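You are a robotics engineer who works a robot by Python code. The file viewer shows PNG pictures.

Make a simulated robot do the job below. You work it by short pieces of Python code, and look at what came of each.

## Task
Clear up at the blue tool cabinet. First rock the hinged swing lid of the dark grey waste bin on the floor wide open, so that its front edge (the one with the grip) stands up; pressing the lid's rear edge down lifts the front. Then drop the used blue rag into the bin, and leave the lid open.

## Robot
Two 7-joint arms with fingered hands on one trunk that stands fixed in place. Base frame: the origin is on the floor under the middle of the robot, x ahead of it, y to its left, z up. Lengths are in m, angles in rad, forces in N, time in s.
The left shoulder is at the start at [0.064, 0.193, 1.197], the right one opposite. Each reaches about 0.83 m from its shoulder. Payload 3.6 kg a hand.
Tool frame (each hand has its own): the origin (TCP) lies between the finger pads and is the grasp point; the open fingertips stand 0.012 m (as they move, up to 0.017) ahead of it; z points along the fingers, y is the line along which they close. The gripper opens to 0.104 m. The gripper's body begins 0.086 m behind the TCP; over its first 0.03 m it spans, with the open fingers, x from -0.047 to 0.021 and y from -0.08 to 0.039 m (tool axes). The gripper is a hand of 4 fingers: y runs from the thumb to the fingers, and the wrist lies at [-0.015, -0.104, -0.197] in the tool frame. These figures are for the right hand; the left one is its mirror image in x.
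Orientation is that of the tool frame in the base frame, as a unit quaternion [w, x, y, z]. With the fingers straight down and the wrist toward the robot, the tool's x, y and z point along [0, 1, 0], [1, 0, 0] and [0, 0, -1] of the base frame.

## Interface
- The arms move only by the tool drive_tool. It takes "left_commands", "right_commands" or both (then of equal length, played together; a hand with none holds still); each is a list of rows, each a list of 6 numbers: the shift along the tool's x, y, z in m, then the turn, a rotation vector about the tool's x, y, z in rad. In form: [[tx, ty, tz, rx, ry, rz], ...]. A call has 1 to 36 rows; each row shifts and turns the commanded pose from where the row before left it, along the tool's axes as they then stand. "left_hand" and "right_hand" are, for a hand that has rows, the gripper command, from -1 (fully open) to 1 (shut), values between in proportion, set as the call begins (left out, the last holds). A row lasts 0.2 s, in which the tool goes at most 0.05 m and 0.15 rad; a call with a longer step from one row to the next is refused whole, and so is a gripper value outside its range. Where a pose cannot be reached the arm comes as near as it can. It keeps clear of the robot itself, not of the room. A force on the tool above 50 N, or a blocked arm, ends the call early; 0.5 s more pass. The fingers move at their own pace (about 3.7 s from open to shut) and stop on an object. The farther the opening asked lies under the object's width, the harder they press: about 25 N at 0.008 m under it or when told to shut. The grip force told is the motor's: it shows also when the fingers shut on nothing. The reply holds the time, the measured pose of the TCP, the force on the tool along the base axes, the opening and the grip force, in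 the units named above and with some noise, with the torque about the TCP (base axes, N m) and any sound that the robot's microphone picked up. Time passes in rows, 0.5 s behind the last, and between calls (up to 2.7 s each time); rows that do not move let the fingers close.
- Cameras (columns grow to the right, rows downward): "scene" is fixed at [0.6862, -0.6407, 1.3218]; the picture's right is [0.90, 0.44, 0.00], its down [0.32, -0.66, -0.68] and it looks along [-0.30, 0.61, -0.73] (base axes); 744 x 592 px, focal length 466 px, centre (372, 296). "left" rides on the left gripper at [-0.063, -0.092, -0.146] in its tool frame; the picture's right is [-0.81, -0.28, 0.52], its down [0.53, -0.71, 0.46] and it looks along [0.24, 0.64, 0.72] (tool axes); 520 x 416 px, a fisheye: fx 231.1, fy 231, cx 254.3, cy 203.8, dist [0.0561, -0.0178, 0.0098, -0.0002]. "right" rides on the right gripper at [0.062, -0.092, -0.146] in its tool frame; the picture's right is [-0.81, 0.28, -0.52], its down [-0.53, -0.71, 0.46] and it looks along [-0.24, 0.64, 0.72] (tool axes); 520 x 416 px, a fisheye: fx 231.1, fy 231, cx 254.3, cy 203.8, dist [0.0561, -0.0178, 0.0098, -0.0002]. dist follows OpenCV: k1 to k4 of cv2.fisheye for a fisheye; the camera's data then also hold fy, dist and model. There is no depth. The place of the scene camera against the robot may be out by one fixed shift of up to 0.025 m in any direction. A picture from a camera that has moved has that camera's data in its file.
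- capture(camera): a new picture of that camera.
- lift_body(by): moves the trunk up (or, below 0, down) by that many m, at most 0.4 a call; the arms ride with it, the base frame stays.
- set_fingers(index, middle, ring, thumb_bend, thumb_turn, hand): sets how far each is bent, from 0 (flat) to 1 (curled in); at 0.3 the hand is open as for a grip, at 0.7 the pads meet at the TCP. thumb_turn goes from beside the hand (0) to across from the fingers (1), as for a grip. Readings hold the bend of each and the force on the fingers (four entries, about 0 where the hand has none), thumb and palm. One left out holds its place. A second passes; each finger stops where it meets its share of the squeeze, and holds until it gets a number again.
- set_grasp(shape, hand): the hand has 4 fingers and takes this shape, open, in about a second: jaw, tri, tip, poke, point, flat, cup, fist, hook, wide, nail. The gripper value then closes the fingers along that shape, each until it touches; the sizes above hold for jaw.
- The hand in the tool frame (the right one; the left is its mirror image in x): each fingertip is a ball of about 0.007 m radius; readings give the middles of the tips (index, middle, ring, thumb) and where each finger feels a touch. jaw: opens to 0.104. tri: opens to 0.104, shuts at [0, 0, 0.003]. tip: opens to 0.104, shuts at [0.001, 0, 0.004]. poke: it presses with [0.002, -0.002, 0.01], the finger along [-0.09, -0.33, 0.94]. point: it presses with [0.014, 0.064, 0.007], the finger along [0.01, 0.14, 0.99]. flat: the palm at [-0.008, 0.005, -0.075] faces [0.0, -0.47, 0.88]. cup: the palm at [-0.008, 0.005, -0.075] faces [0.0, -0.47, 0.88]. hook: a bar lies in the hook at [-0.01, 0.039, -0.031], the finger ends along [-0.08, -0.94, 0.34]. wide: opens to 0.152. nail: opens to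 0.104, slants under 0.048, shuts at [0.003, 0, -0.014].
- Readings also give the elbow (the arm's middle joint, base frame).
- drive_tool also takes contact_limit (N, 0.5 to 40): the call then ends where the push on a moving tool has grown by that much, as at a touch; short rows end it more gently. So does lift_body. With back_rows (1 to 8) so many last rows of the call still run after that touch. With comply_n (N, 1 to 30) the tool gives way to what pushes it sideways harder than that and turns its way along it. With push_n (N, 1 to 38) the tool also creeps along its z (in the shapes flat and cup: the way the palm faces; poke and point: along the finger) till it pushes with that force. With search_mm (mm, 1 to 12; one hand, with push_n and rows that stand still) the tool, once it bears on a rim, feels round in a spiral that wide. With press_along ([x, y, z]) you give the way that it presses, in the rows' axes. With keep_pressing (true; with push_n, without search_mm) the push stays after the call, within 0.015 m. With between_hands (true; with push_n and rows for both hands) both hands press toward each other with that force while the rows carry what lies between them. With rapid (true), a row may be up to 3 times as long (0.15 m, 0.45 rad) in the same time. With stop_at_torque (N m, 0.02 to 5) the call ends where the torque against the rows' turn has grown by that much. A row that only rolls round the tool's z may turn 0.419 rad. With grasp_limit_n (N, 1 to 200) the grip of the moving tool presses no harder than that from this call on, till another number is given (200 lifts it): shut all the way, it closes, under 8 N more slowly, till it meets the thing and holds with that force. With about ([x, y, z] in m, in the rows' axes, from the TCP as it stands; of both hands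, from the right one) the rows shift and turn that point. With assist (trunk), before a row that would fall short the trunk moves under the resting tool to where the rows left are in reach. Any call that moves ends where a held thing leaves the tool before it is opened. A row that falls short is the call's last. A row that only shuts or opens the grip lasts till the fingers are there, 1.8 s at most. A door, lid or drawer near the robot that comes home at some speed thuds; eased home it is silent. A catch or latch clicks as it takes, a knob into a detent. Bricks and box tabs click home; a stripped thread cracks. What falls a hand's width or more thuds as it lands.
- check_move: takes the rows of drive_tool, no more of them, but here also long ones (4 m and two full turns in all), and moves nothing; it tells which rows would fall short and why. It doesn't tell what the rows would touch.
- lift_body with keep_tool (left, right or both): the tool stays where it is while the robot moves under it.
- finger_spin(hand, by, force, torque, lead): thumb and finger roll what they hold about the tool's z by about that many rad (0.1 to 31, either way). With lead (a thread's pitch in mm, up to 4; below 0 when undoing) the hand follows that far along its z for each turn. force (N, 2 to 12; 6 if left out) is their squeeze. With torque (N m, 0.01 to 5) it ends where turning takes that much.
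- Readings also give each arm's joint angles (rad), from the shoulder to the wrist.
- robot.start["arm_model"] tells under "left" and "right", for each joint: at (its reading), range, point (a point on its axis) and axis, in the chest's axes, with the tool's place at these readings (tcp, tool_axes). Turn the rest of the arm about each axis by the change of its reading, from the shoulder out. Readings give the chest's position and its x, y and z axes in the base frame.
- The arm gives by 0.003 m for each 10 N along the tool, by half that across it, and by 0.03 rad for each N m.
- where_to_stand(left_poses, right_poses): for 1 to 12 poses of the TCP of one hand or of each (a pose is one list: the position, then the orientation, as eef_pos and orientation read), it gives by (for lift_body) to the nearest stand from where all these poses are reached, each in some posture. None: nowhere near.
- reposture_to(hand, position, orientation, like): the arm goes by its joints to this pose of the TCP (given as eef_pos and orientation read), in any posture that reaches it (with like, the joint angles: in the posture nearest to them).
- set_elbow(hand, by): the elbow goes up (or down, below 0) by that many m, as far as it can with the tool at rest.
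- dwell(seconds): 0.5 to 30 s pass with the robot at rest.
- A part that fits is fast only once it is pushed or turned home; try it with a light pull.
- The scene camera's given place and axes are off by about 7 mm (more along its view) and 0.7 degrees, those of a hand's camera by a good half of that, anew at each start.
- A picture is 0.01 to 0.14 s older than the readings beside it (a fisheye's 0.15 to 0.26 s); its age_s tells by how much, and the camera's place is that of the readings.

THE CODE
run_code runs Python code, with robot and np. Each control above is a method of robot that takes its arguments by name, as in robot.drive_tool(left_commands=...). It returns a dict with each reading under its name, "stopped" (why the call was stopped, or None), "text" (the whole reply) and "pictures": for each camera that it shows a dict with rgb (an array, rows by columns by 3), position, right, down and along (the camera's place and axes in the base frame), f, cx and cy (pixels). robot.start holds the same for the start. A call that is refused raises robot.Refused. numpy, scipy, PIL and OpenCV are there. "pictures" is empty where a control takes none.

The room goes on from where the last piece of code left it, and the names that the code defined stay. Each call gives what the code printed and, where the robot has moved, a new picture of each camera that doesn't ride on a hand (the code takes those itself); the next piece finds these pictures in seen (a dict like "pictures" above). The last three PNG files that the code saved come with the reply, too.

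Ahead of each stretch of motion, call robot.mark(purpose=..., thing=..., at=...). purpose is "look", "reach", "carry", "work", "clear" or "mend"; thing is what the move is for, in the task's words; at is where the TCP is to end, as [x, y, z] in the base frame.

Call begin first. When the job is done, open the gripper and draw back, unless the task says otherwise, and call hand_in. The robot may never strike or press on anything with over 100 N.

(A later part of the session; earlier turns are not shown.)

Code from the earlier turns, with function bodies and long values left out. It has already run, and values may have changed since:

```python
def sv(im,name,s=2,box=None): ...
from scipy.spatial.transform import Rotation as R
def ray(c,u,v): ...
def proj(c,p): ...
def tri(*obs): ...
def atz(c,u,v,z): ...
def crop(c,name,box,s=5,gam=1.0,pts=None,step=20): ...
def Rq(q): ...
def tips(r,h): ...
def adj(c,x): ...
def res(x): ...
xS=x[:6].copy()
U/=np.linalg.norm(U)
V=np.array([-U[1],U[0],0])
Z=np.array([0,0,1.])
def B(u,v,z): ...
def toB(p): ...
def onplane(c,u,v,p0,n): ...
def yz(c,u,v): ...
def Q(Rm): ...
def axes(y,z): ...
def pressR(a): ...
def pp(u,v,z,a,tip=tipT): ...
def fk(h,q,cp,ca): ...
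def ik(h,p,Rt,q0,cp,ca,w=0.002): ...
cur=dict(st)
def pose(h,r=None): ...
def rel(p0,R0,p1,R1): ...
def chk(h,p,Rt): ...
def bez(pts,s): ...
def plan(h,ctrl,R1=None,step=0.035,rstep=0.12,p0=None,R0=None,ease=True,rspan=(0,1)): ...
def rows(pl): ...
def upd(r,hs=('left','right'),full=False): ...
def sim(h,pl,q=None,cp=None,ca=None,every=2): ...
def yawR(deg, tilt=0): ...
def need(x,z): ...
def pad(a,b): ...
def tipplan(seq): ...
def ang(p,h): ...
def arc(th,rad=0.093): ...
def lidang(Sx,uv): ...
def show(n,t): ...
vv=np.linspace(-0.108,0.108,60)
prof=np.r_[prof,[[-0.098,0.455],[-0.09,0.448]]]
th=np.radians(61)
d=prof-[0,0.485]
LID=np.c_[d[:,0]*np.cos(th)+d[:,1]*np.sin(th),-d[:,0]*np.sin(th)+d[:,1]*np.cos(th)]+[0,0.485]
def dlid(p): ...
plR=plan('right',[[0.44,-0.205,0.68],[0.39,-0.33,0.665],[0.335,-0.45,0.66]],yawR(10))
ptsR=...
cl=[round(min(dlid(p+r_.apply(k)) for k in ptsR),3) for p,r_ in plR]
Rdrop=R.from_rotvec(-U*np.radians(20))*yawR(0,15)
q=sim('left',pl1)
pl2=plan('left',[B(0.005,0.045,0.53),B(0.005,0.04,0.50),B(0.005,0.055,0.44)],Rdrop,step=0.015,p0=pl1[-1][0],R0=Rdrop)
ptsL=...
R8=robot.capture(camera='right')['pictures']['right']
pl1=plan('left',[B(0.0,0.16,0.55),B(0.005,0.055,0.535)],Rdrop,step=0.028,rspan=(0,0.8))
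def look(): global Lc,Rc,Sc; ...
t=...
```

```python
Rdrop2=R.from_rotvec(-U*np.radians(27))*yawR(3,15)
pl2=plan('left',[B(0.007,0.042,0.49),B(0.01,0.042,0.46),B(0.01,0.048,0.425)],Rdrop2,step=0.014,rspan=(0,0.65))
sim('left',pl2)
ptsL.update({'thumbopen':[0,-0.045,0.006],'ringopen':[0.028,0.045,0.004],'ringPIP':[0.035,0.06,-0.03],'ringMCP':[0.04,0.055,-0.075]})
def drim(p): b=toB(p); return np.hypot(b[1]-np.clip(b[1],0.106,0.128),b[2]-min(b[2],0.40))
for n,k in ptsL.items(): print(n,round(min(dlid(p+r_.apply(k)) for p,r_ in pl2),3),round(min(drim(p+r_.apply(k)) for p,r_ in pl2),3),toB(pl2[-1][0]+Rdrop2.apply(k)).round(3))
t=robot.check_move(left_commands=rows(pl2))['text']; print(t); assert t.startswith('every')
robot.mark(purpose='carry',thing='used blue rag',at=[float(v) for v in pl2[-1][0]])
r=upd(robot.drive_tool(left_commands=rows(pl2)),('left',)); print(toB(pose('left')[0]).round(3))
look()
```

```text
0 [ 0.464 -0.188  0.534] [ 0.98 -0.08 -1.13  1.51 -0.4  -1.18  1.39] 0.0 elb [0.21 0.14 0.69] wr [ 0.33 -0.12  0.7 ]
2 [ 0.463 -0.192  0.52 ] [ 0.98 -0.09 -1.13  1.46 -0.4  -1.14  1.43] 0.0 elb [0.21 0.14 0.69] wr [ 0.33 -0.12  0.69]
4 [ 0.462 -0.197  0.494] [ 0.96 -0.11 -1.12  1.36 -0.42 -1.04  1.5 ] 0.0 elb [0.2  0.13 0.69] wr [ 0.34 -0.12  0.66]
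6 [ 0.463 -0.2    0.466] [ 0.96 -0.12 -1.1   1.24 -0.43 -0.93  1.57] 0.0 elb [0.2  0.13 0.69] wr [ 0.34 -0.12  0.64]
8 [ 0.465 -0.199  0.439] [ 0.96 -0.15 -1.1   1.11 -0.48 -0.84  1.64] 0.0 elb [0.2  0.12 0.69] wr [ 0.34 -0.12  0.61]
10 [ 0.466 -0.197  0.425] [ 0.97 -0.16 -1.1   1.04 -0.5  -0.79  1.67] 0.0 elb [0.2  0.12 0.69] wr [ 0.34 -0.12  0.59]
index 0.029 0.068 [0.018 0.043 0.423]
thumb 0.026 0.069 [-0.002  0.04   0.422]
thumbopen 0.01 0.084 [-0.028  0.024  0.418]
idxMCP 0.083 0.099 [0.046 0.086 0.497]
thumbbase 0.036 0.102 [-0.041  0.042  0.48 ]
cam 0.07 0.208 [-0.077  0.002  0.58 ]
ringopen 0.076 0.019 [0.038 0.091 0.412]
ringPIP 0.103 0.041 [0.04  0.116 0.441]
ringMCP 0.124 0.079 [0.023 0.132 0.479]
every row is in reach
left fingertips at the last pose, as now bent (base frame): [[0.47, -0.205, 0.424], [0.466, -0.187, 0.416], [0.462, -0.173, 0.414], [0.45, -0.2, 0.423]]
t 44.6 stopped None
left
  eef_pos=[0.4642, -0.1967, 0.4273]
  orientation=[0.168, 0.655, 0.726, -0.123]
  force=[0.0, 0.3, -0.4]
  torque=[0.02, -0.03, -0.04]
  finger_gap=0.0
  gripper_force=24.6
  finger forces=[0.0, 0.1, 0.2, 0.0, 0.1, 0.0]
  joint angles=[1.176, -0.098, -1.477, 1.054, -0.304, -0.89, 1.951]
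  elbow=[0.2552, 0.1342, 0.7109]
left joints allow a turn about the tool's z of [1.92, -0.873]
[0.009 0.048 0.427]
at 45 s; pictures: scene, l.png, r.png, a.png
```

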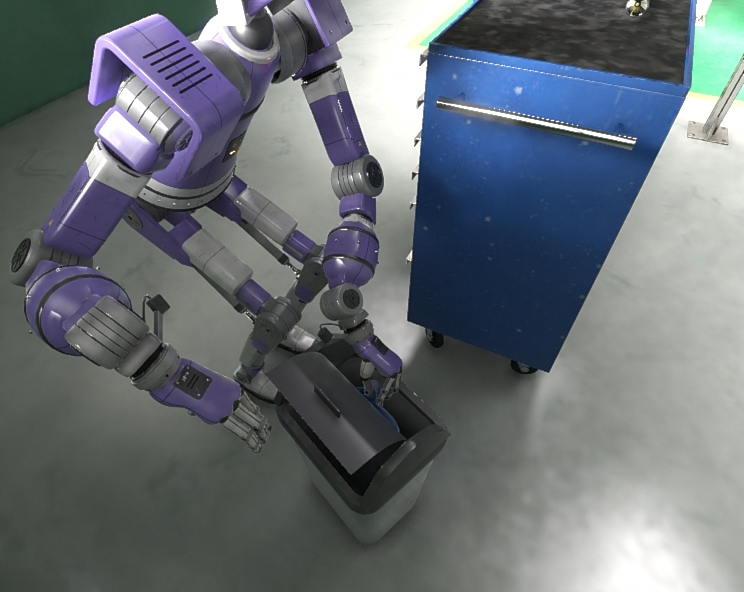

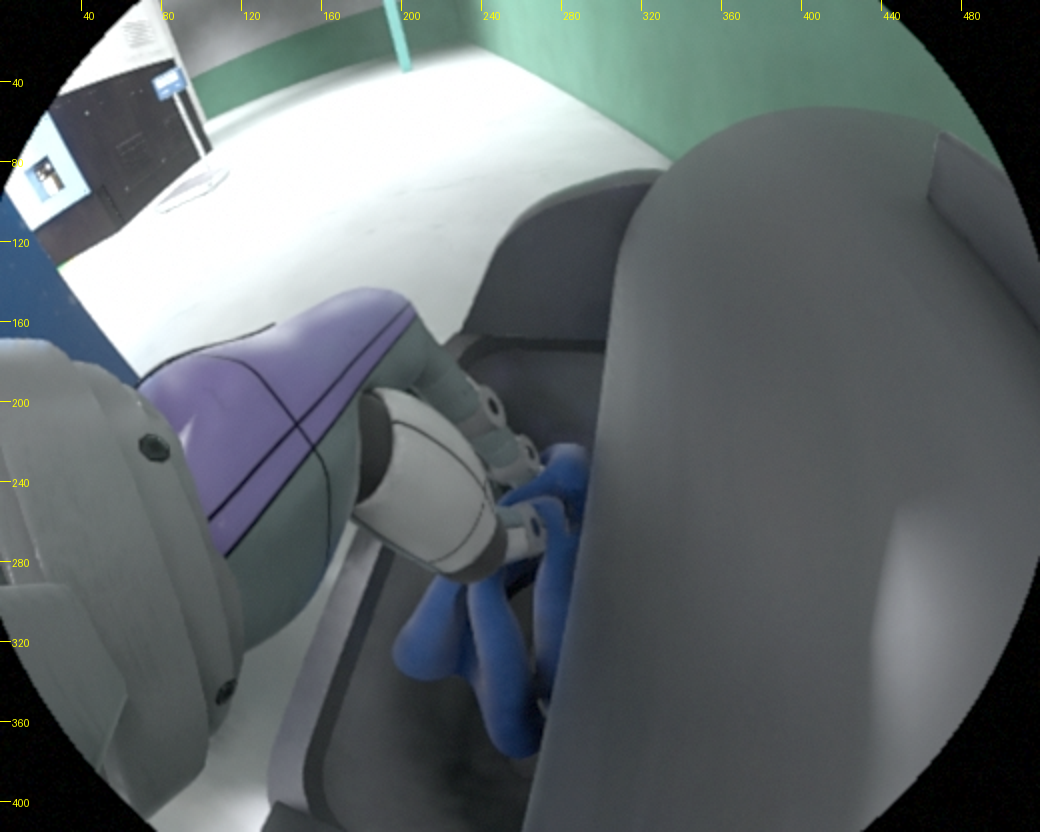

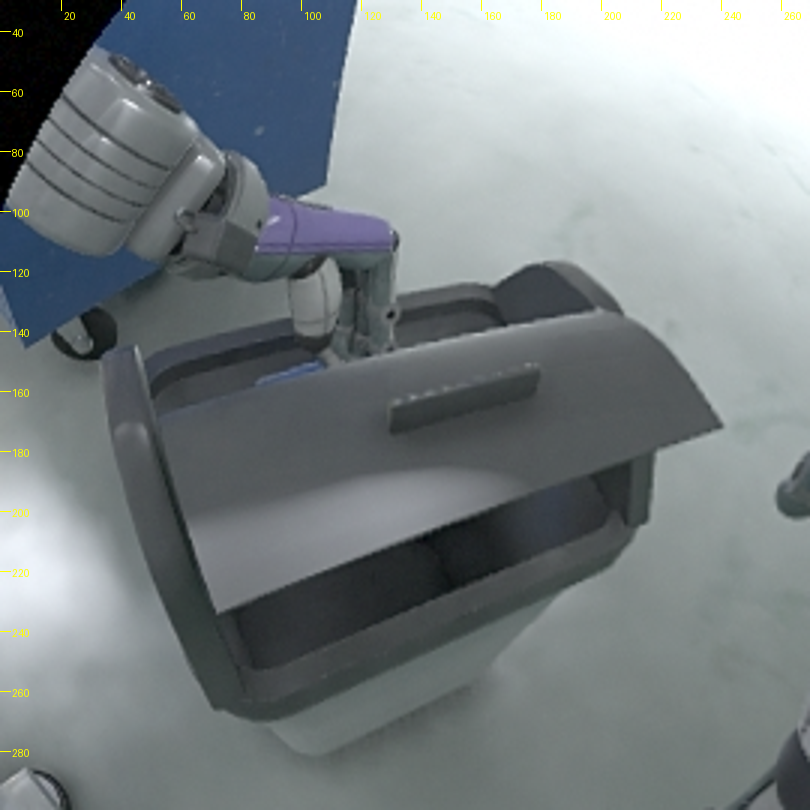

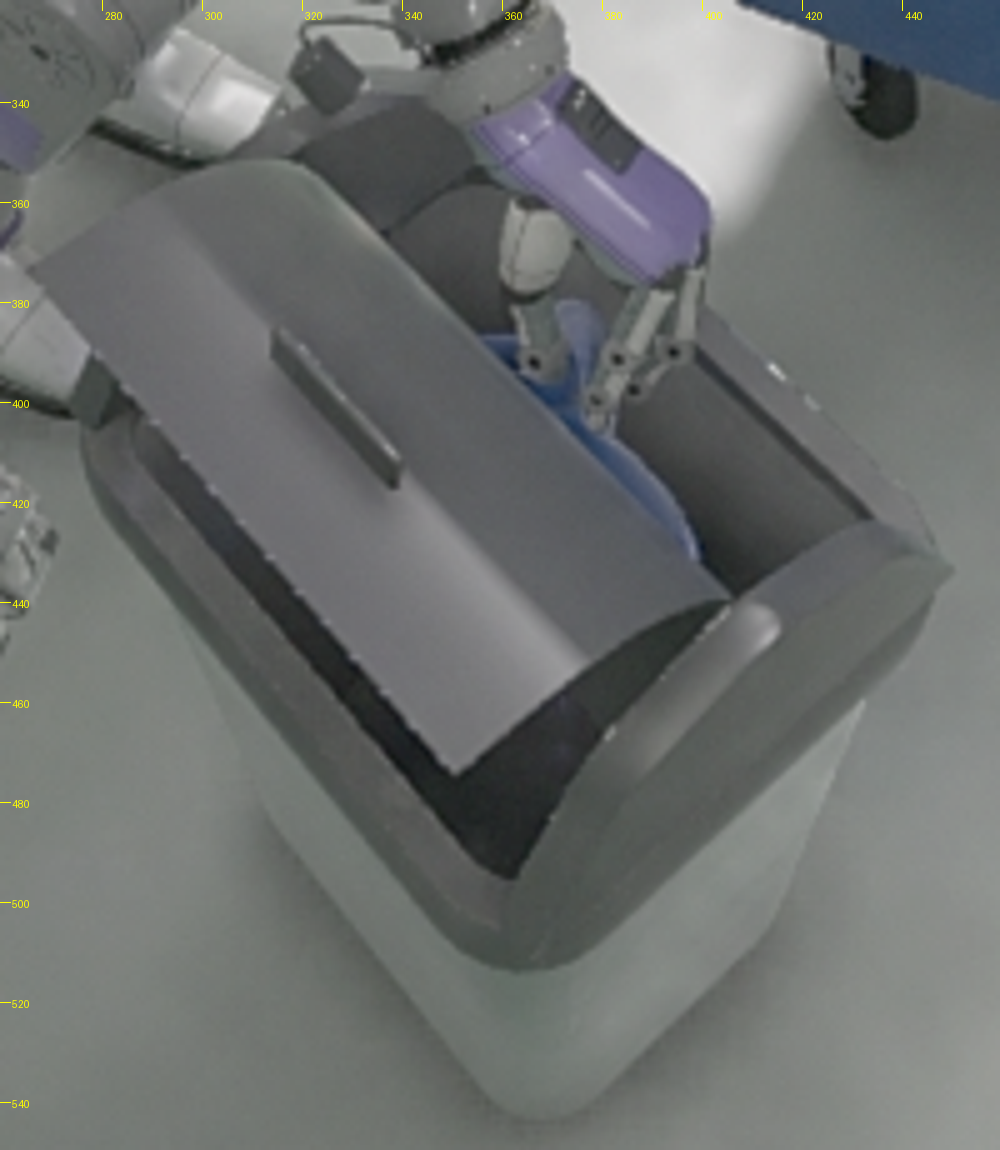

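```python
robot.mark(purpose='clear',thing='used blue rag',at=[float(v) for v in B(0.01,0.055,0.428)])
pl=plan('left',[B(0.01,0.055,0.428)],step=0.0007,ease=False)
print(len(pl))
r=upd(robot.drive_tool(left_commands=rows(pl),left_hand=-0.25),('left',))
look()
```

```text
12
t 48.4 stopped None
left
  eef_pos=[0.4683, -0.191, 0.4277]
  orientation=[0.168, 0.655, 0.726, -0.123]
  force=[0.1, 0.4, -0.7]
  torque=[0.0, -0.01, -0.02]
  finger_gap=0.066
  gripper_force=0.0
  finger forces=[0.1, 0.0, 0.0, 0.1, 0.0, 0.0]
  joint angles=[1.178, -0.075, -1.47, 1.077, -0.297, -0.888, 1.941]
  elbow=[0.2569, 0.1426, 0.712]
left joints allow a turn about the tool's z of [1.92, -0.873]
at 49 s; pictures: scene, l.png, r.png, a.png
```

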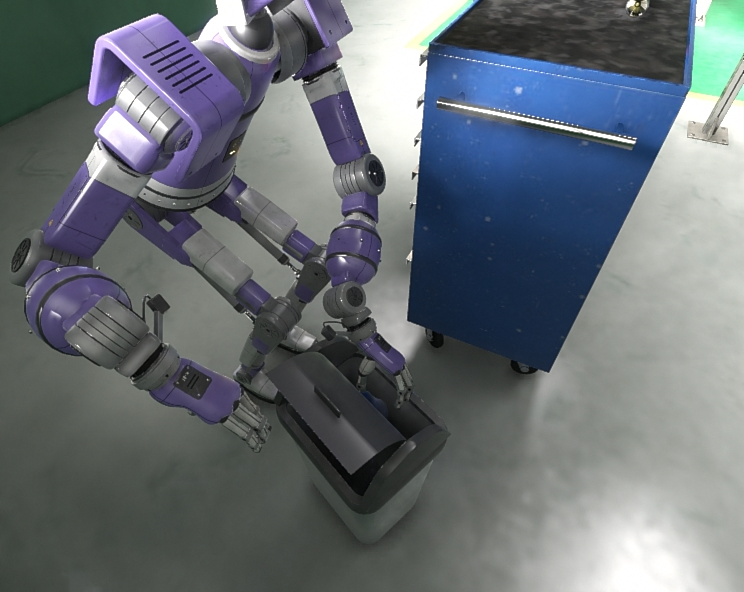

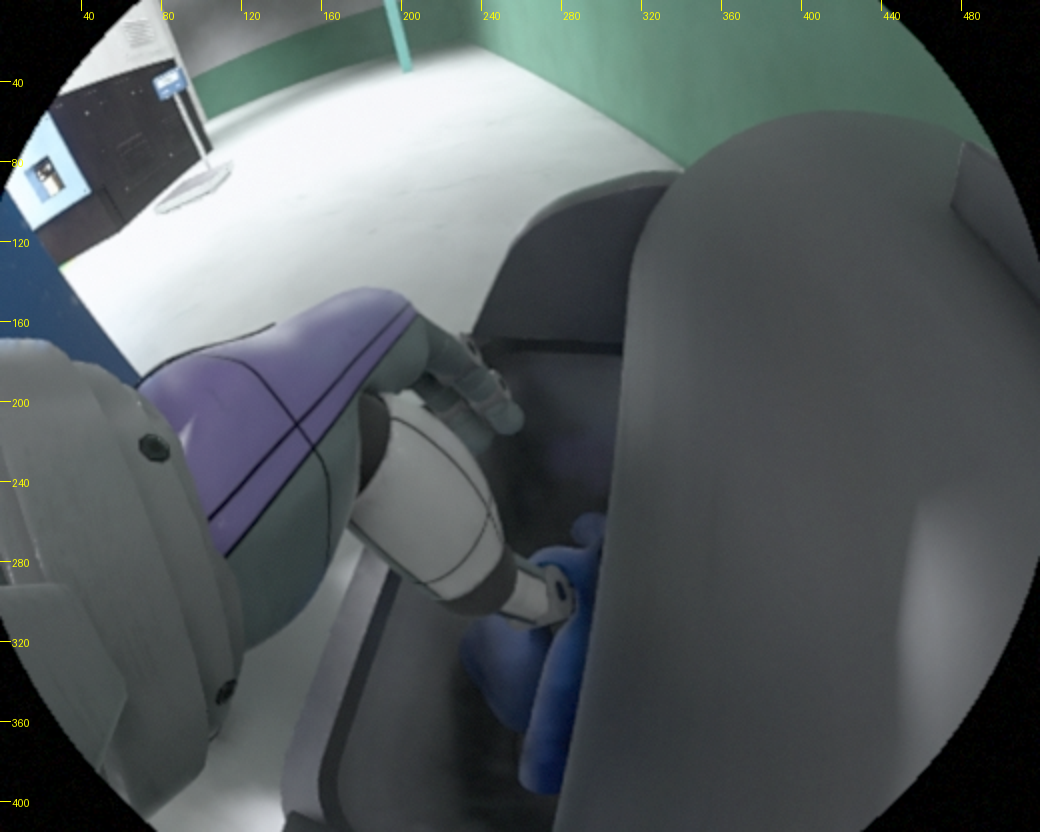

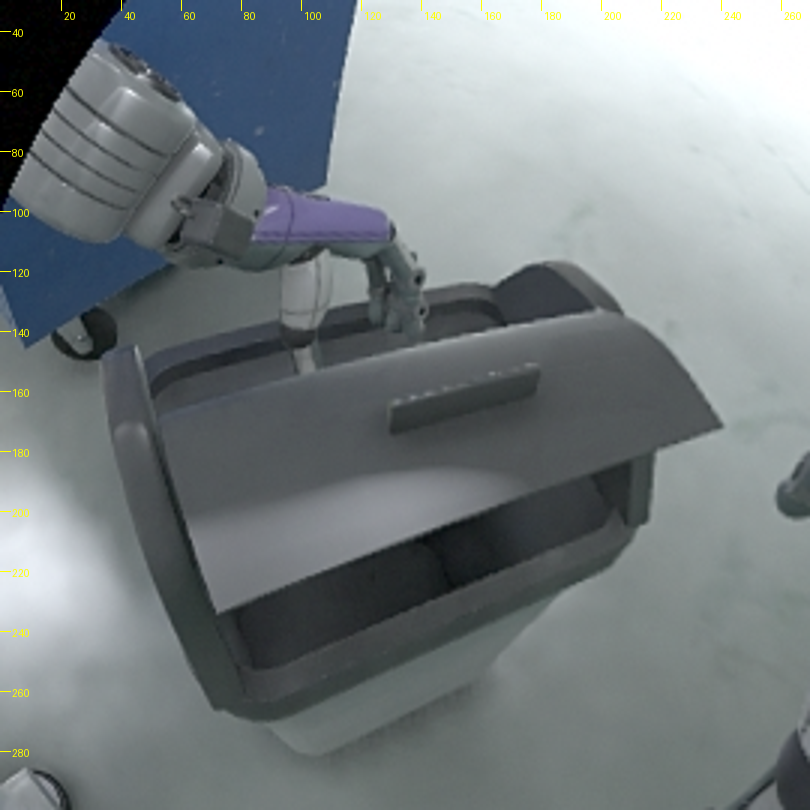

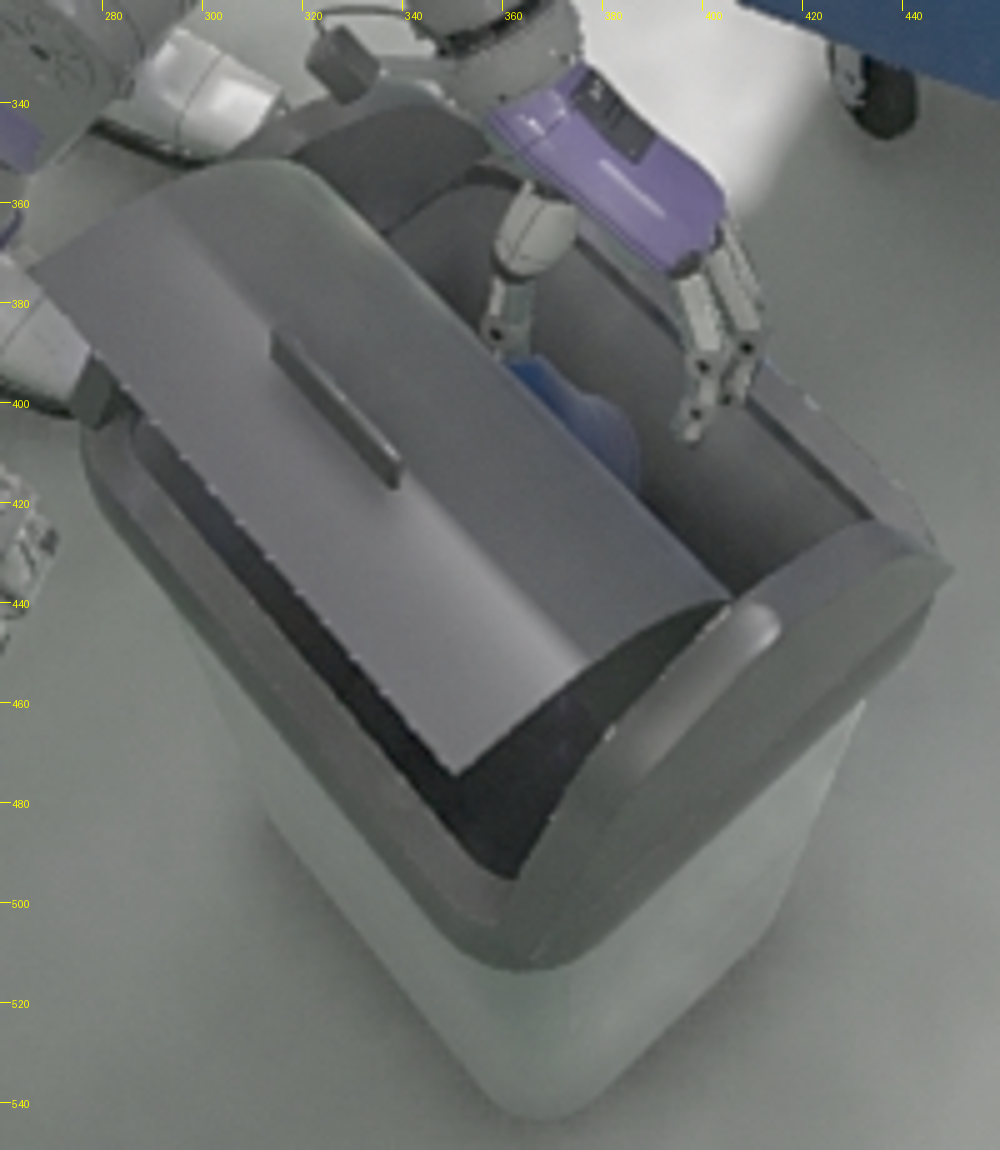

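```python
R3_=R.from_rotvec(-U*np.radians(18))*yawR(-12,15)
pl=plan('left',[B(0.01,0.074,0.432),B(0.008,0.082,0.452)],R3_,step=0.006,rstep=0.05)
ft=np.array(cur['left_fingertips'])
print([round(min(drim(p+r_.apply(k)) for k in ft),3) for p,r_ in pl])
t=robot.check_move(left_commands=rows(pl))['text']; print(t); assert t.startswith('every')
robot.mark(purpose='clear',thing='used blue rag',at=[float(v) for v in pl[-1][0]])
r=upd(robot.drive_tool(left_commands=rows(pl),left_hand=-0.5),('left',))
look()
```

```text
[np.float64(0.02), np.float64(0.02), np.float64(0.021), np.float64(0.024), np.float64(0.028), np.float64(0.033), np.float64(0.039), np.float64(0.045), np.float64(0.049), np.float64(0.051)]
every row is in reach
left fingertips at the last pose, as now bent (base frame): [[0.515, -0.176, 0.457], [0.518, -0.16, 0.452], [0.521, -0.143, 0.45], [0.438, -0.159, 0.44]]
t 53.7 stopped None
left
  eef_pos=[0.4754, -0.1651, 0.4518]
  orientation=[0.178, 0.751, 0.634, -0.056]
  force=[0.2, 0.1, -0.3]
  torque=[0.03, 0.06, -0.01]
  finger_gap=0.079
  gripper_force=0.1
  finger forces=[0.0, 0.0, 0.0, 0.0, 0.0, 0.1]
  joint angles=[1.255, 0.079, -1.566, 1.281, -0.326, -0.859, 1.796]
  elbow=[0.2792, 0.1876, 0.7217]
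left joints allow a turn about the tool's z of [2.094, -1.396]
at 54 s; pictures: scene, l.png, r.png, a.png
```

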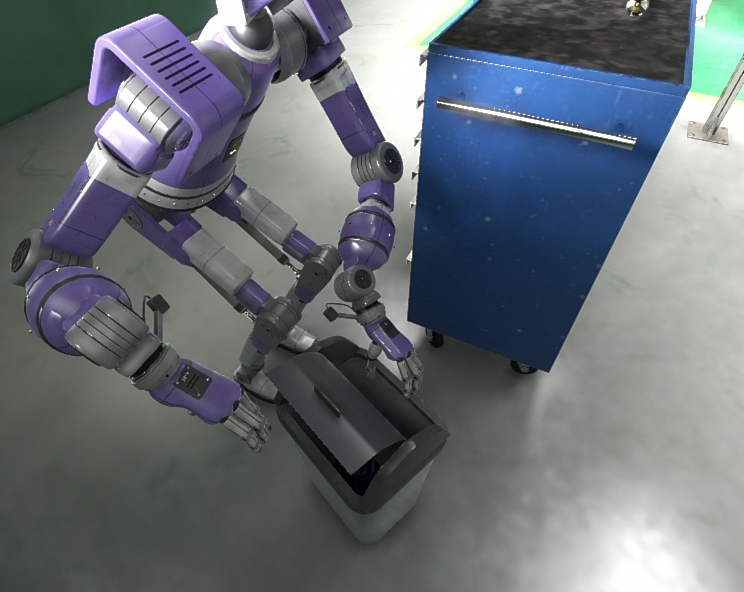

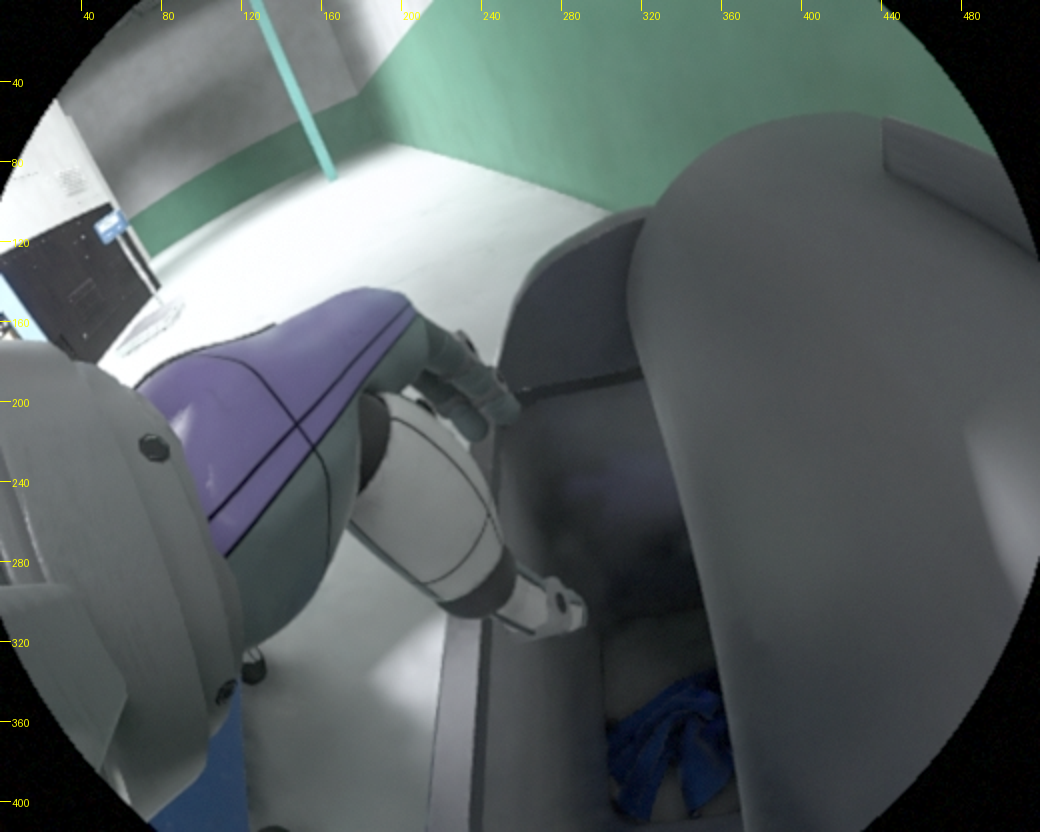

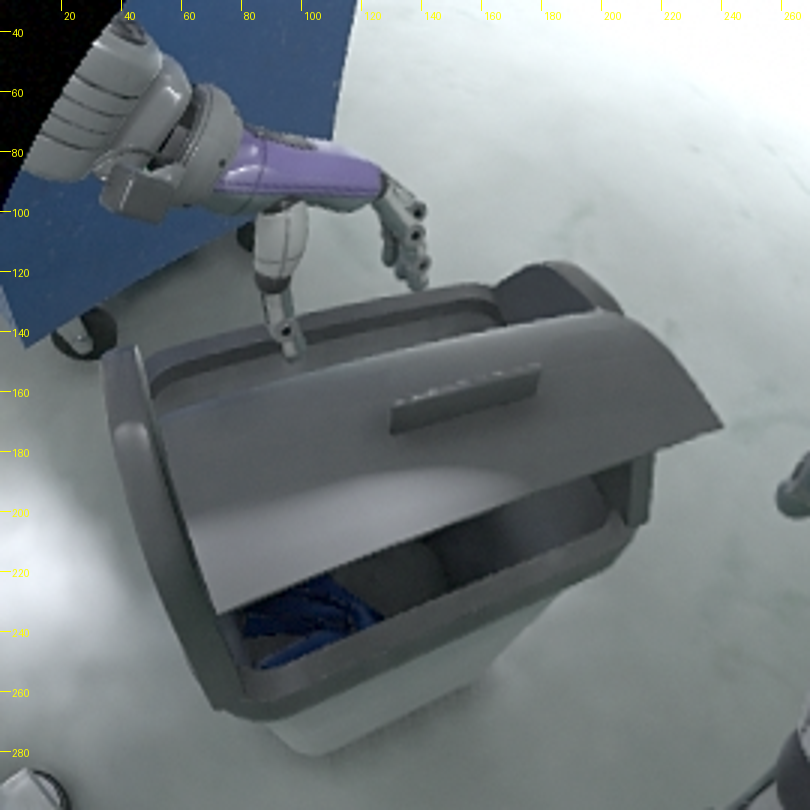

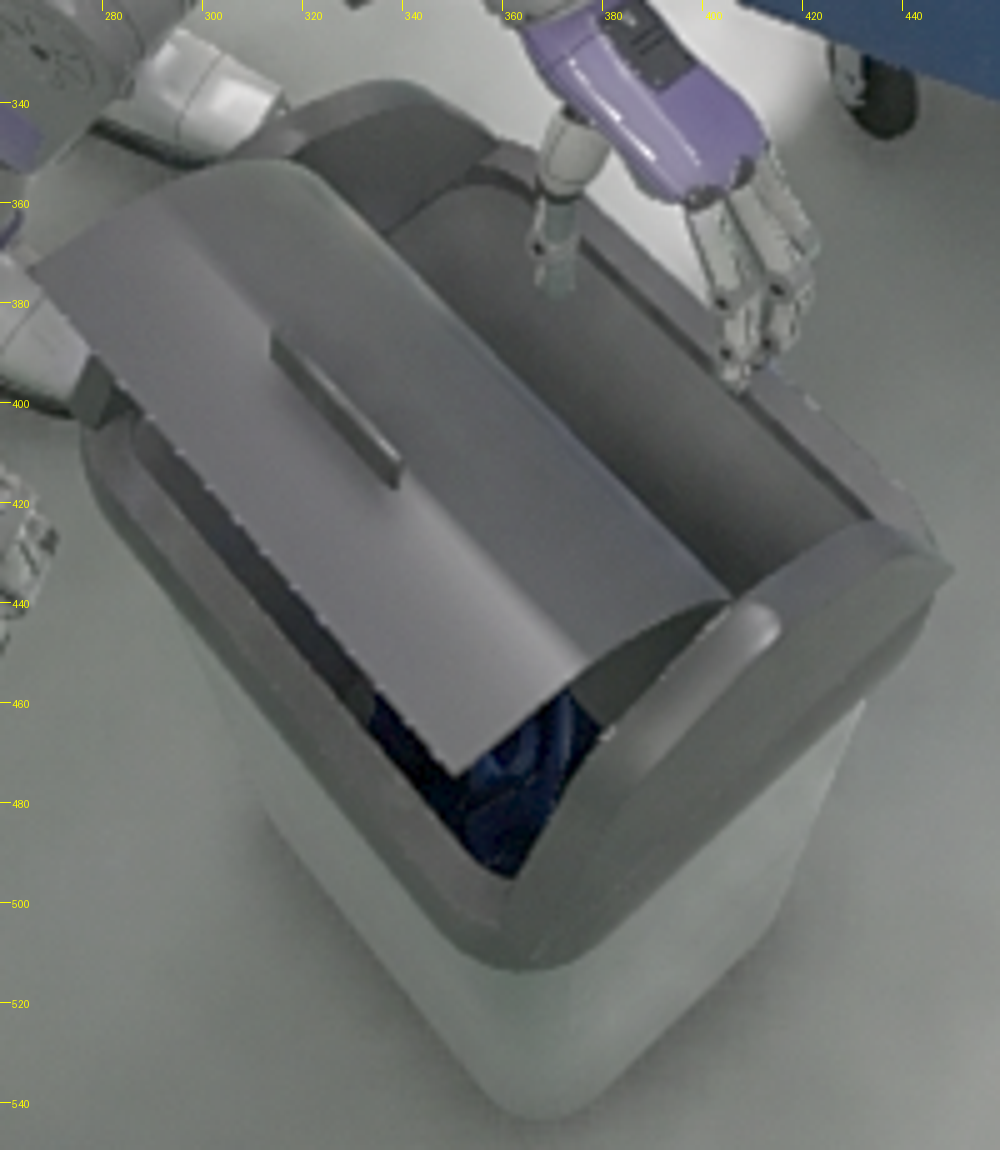

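```python
p0,_=pose('left')
robot.mark(purpose='clear',thing='waste bin',at=[float(p0[0]),float(p0[1]),float(p0[2]+0.245)])
pl=plan('left',[p0+[0.005,-0.003,0.025]],step=0.009,ease=False)
r=upd(robot.drive_tool(left_commands=rows(pl),left_hand=-1),('left',))
if not r['stopped']:
    r=upd(robot.lift_body(by=0.22))
look()
```

```text
t 54.8 stopped None
left
  eef_pos=[0.4815, -0.1668, 0.4755]
  orientation=[0.178, 0.75, 0.635, -0.057]
  force=[-0.5, 0.3, -0.1]
  torque=[0.01, 0.0, -0.02]
  finger_gap=0.0966
  gripper_force=0.0
  finger forces=[0.1, 0.0, 0.1, 0.0, 0.0, 0.0]
  joint angles=[1.283, 0.094, -1.545, 1.361, -0.265, -0.913, 1.733]
  elbow=[0.2841, 0.196, 0.7231]
left joints allow a turn about the tool's z of [2.269, -1.571]
t 58.2 stopped None
left
  eef_pos=[0.48, -0.1673, 0.6955]
  orientation=[0.177, 0.751, 0.634, -0.058]
  force=[-0.8, 0.0, 0.1]
  torque=[0.0, 0.03, -0.01]
  finger_gap=0.0966
  gripper_force=0.1
  finger forces=[0.0, 0.1, 0.0, 0.1, 0.0, 0.0]
  joint angles=[0.665, -0.148, -0.77, 1.236, -0.346, -0.667, 0.923]
  elbow=[0.1497, 0.1283, 0.9037]
right
  eef_pos=[0.3338, -0.4497, 0.8772]
  orientation=[-0.002, 0.643, 0.766, -0.006]
  force=[0.2, -0.4, -0.6]
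  torque=[0.01, -0.02, 0.04]
  finger_gap=0.0984
  gripper_force=0.2
  finger forces=[0.0, 0.0, 0.0, 0.0, 0.1, 0.1]
  joint angles=[-0.178, 0.771, 0.777, 2.068, 1.176, -1.223, -0.293]
  elbow=[-0.0417, -0.4285, 1.0164]
at 59 s; pictures: scene, l.png, r.png, a.png
```

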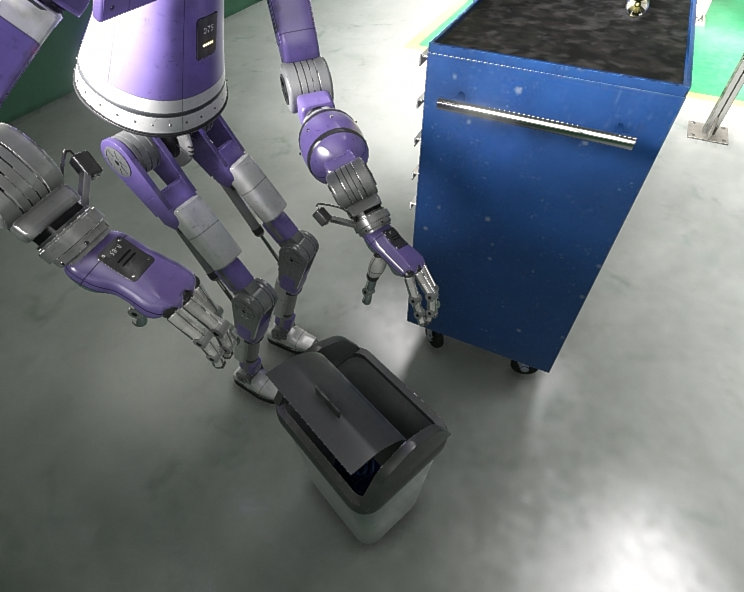

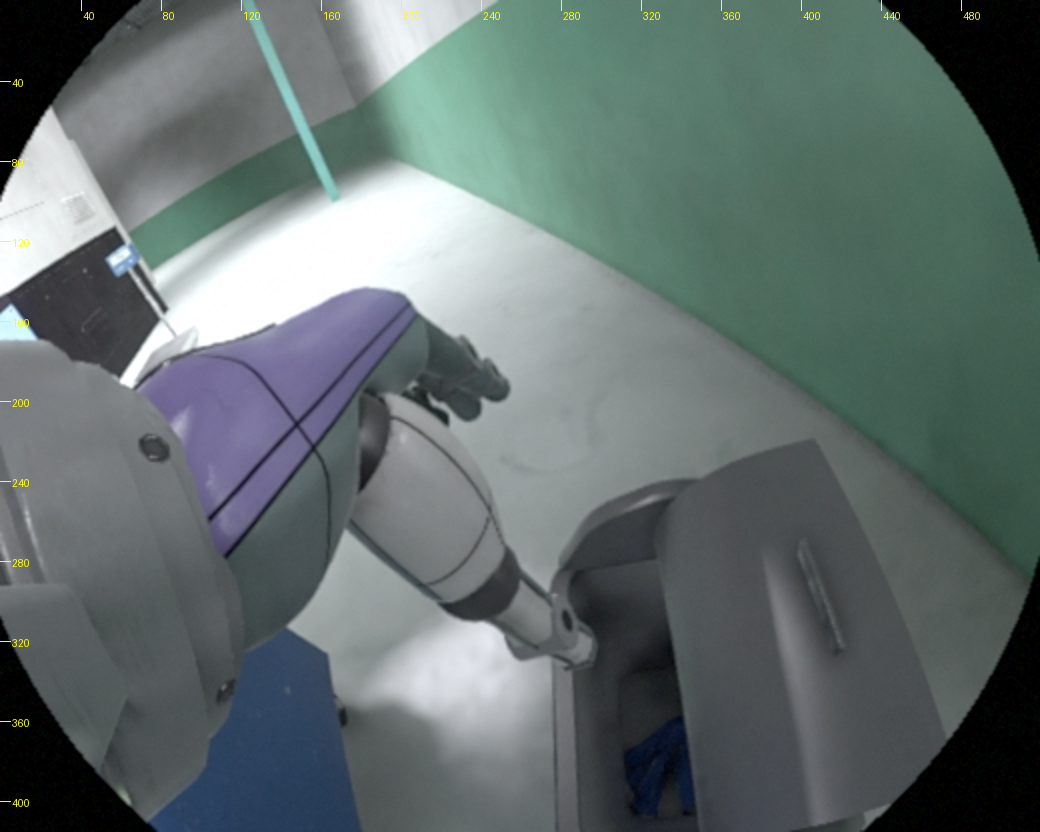

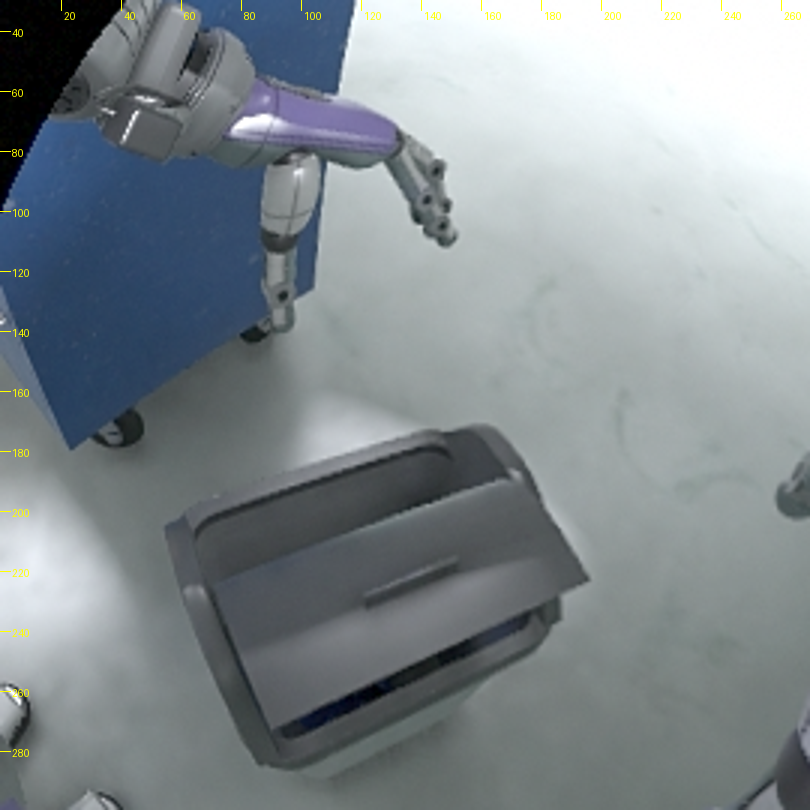

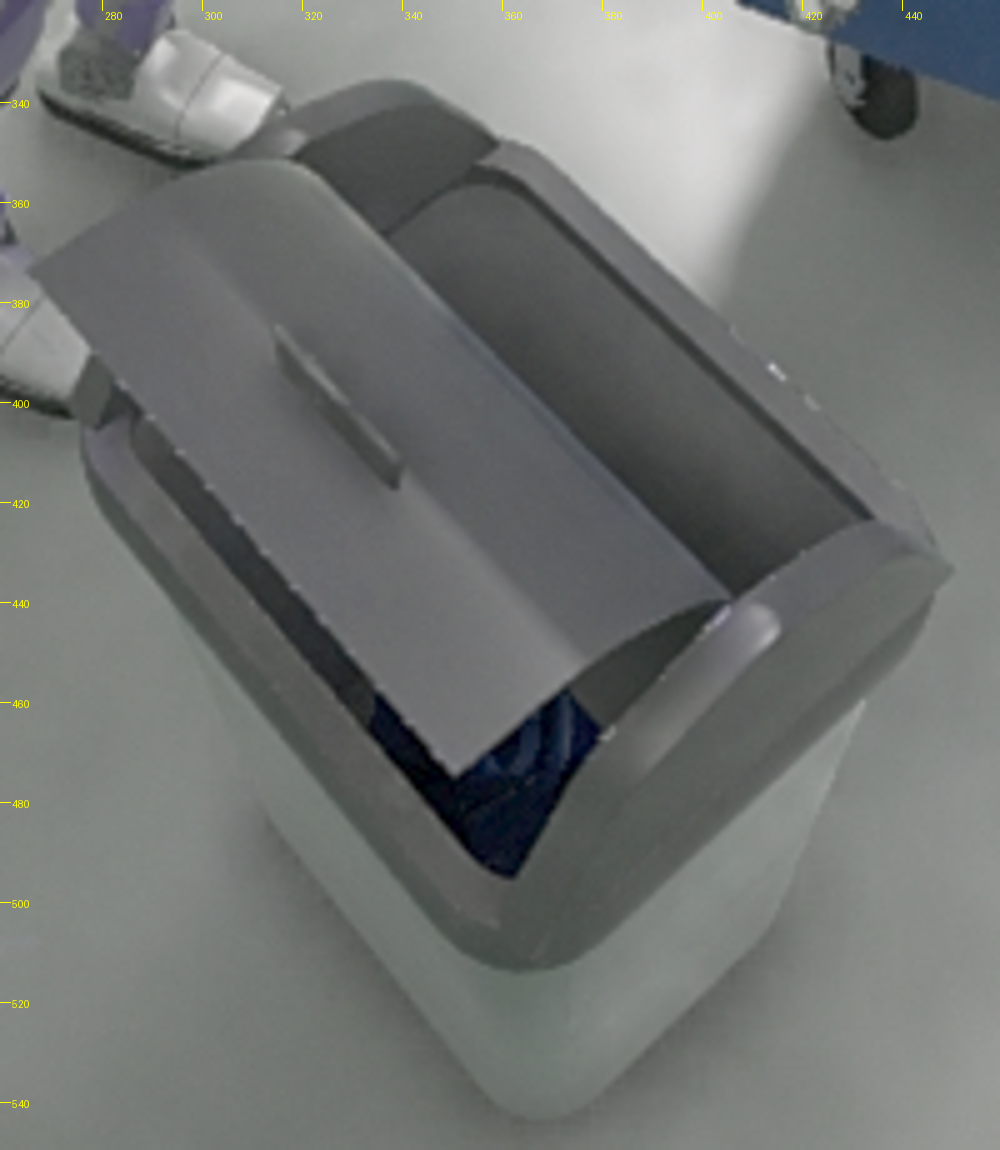

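Request:
hand_in()

```text
Handed in.
```

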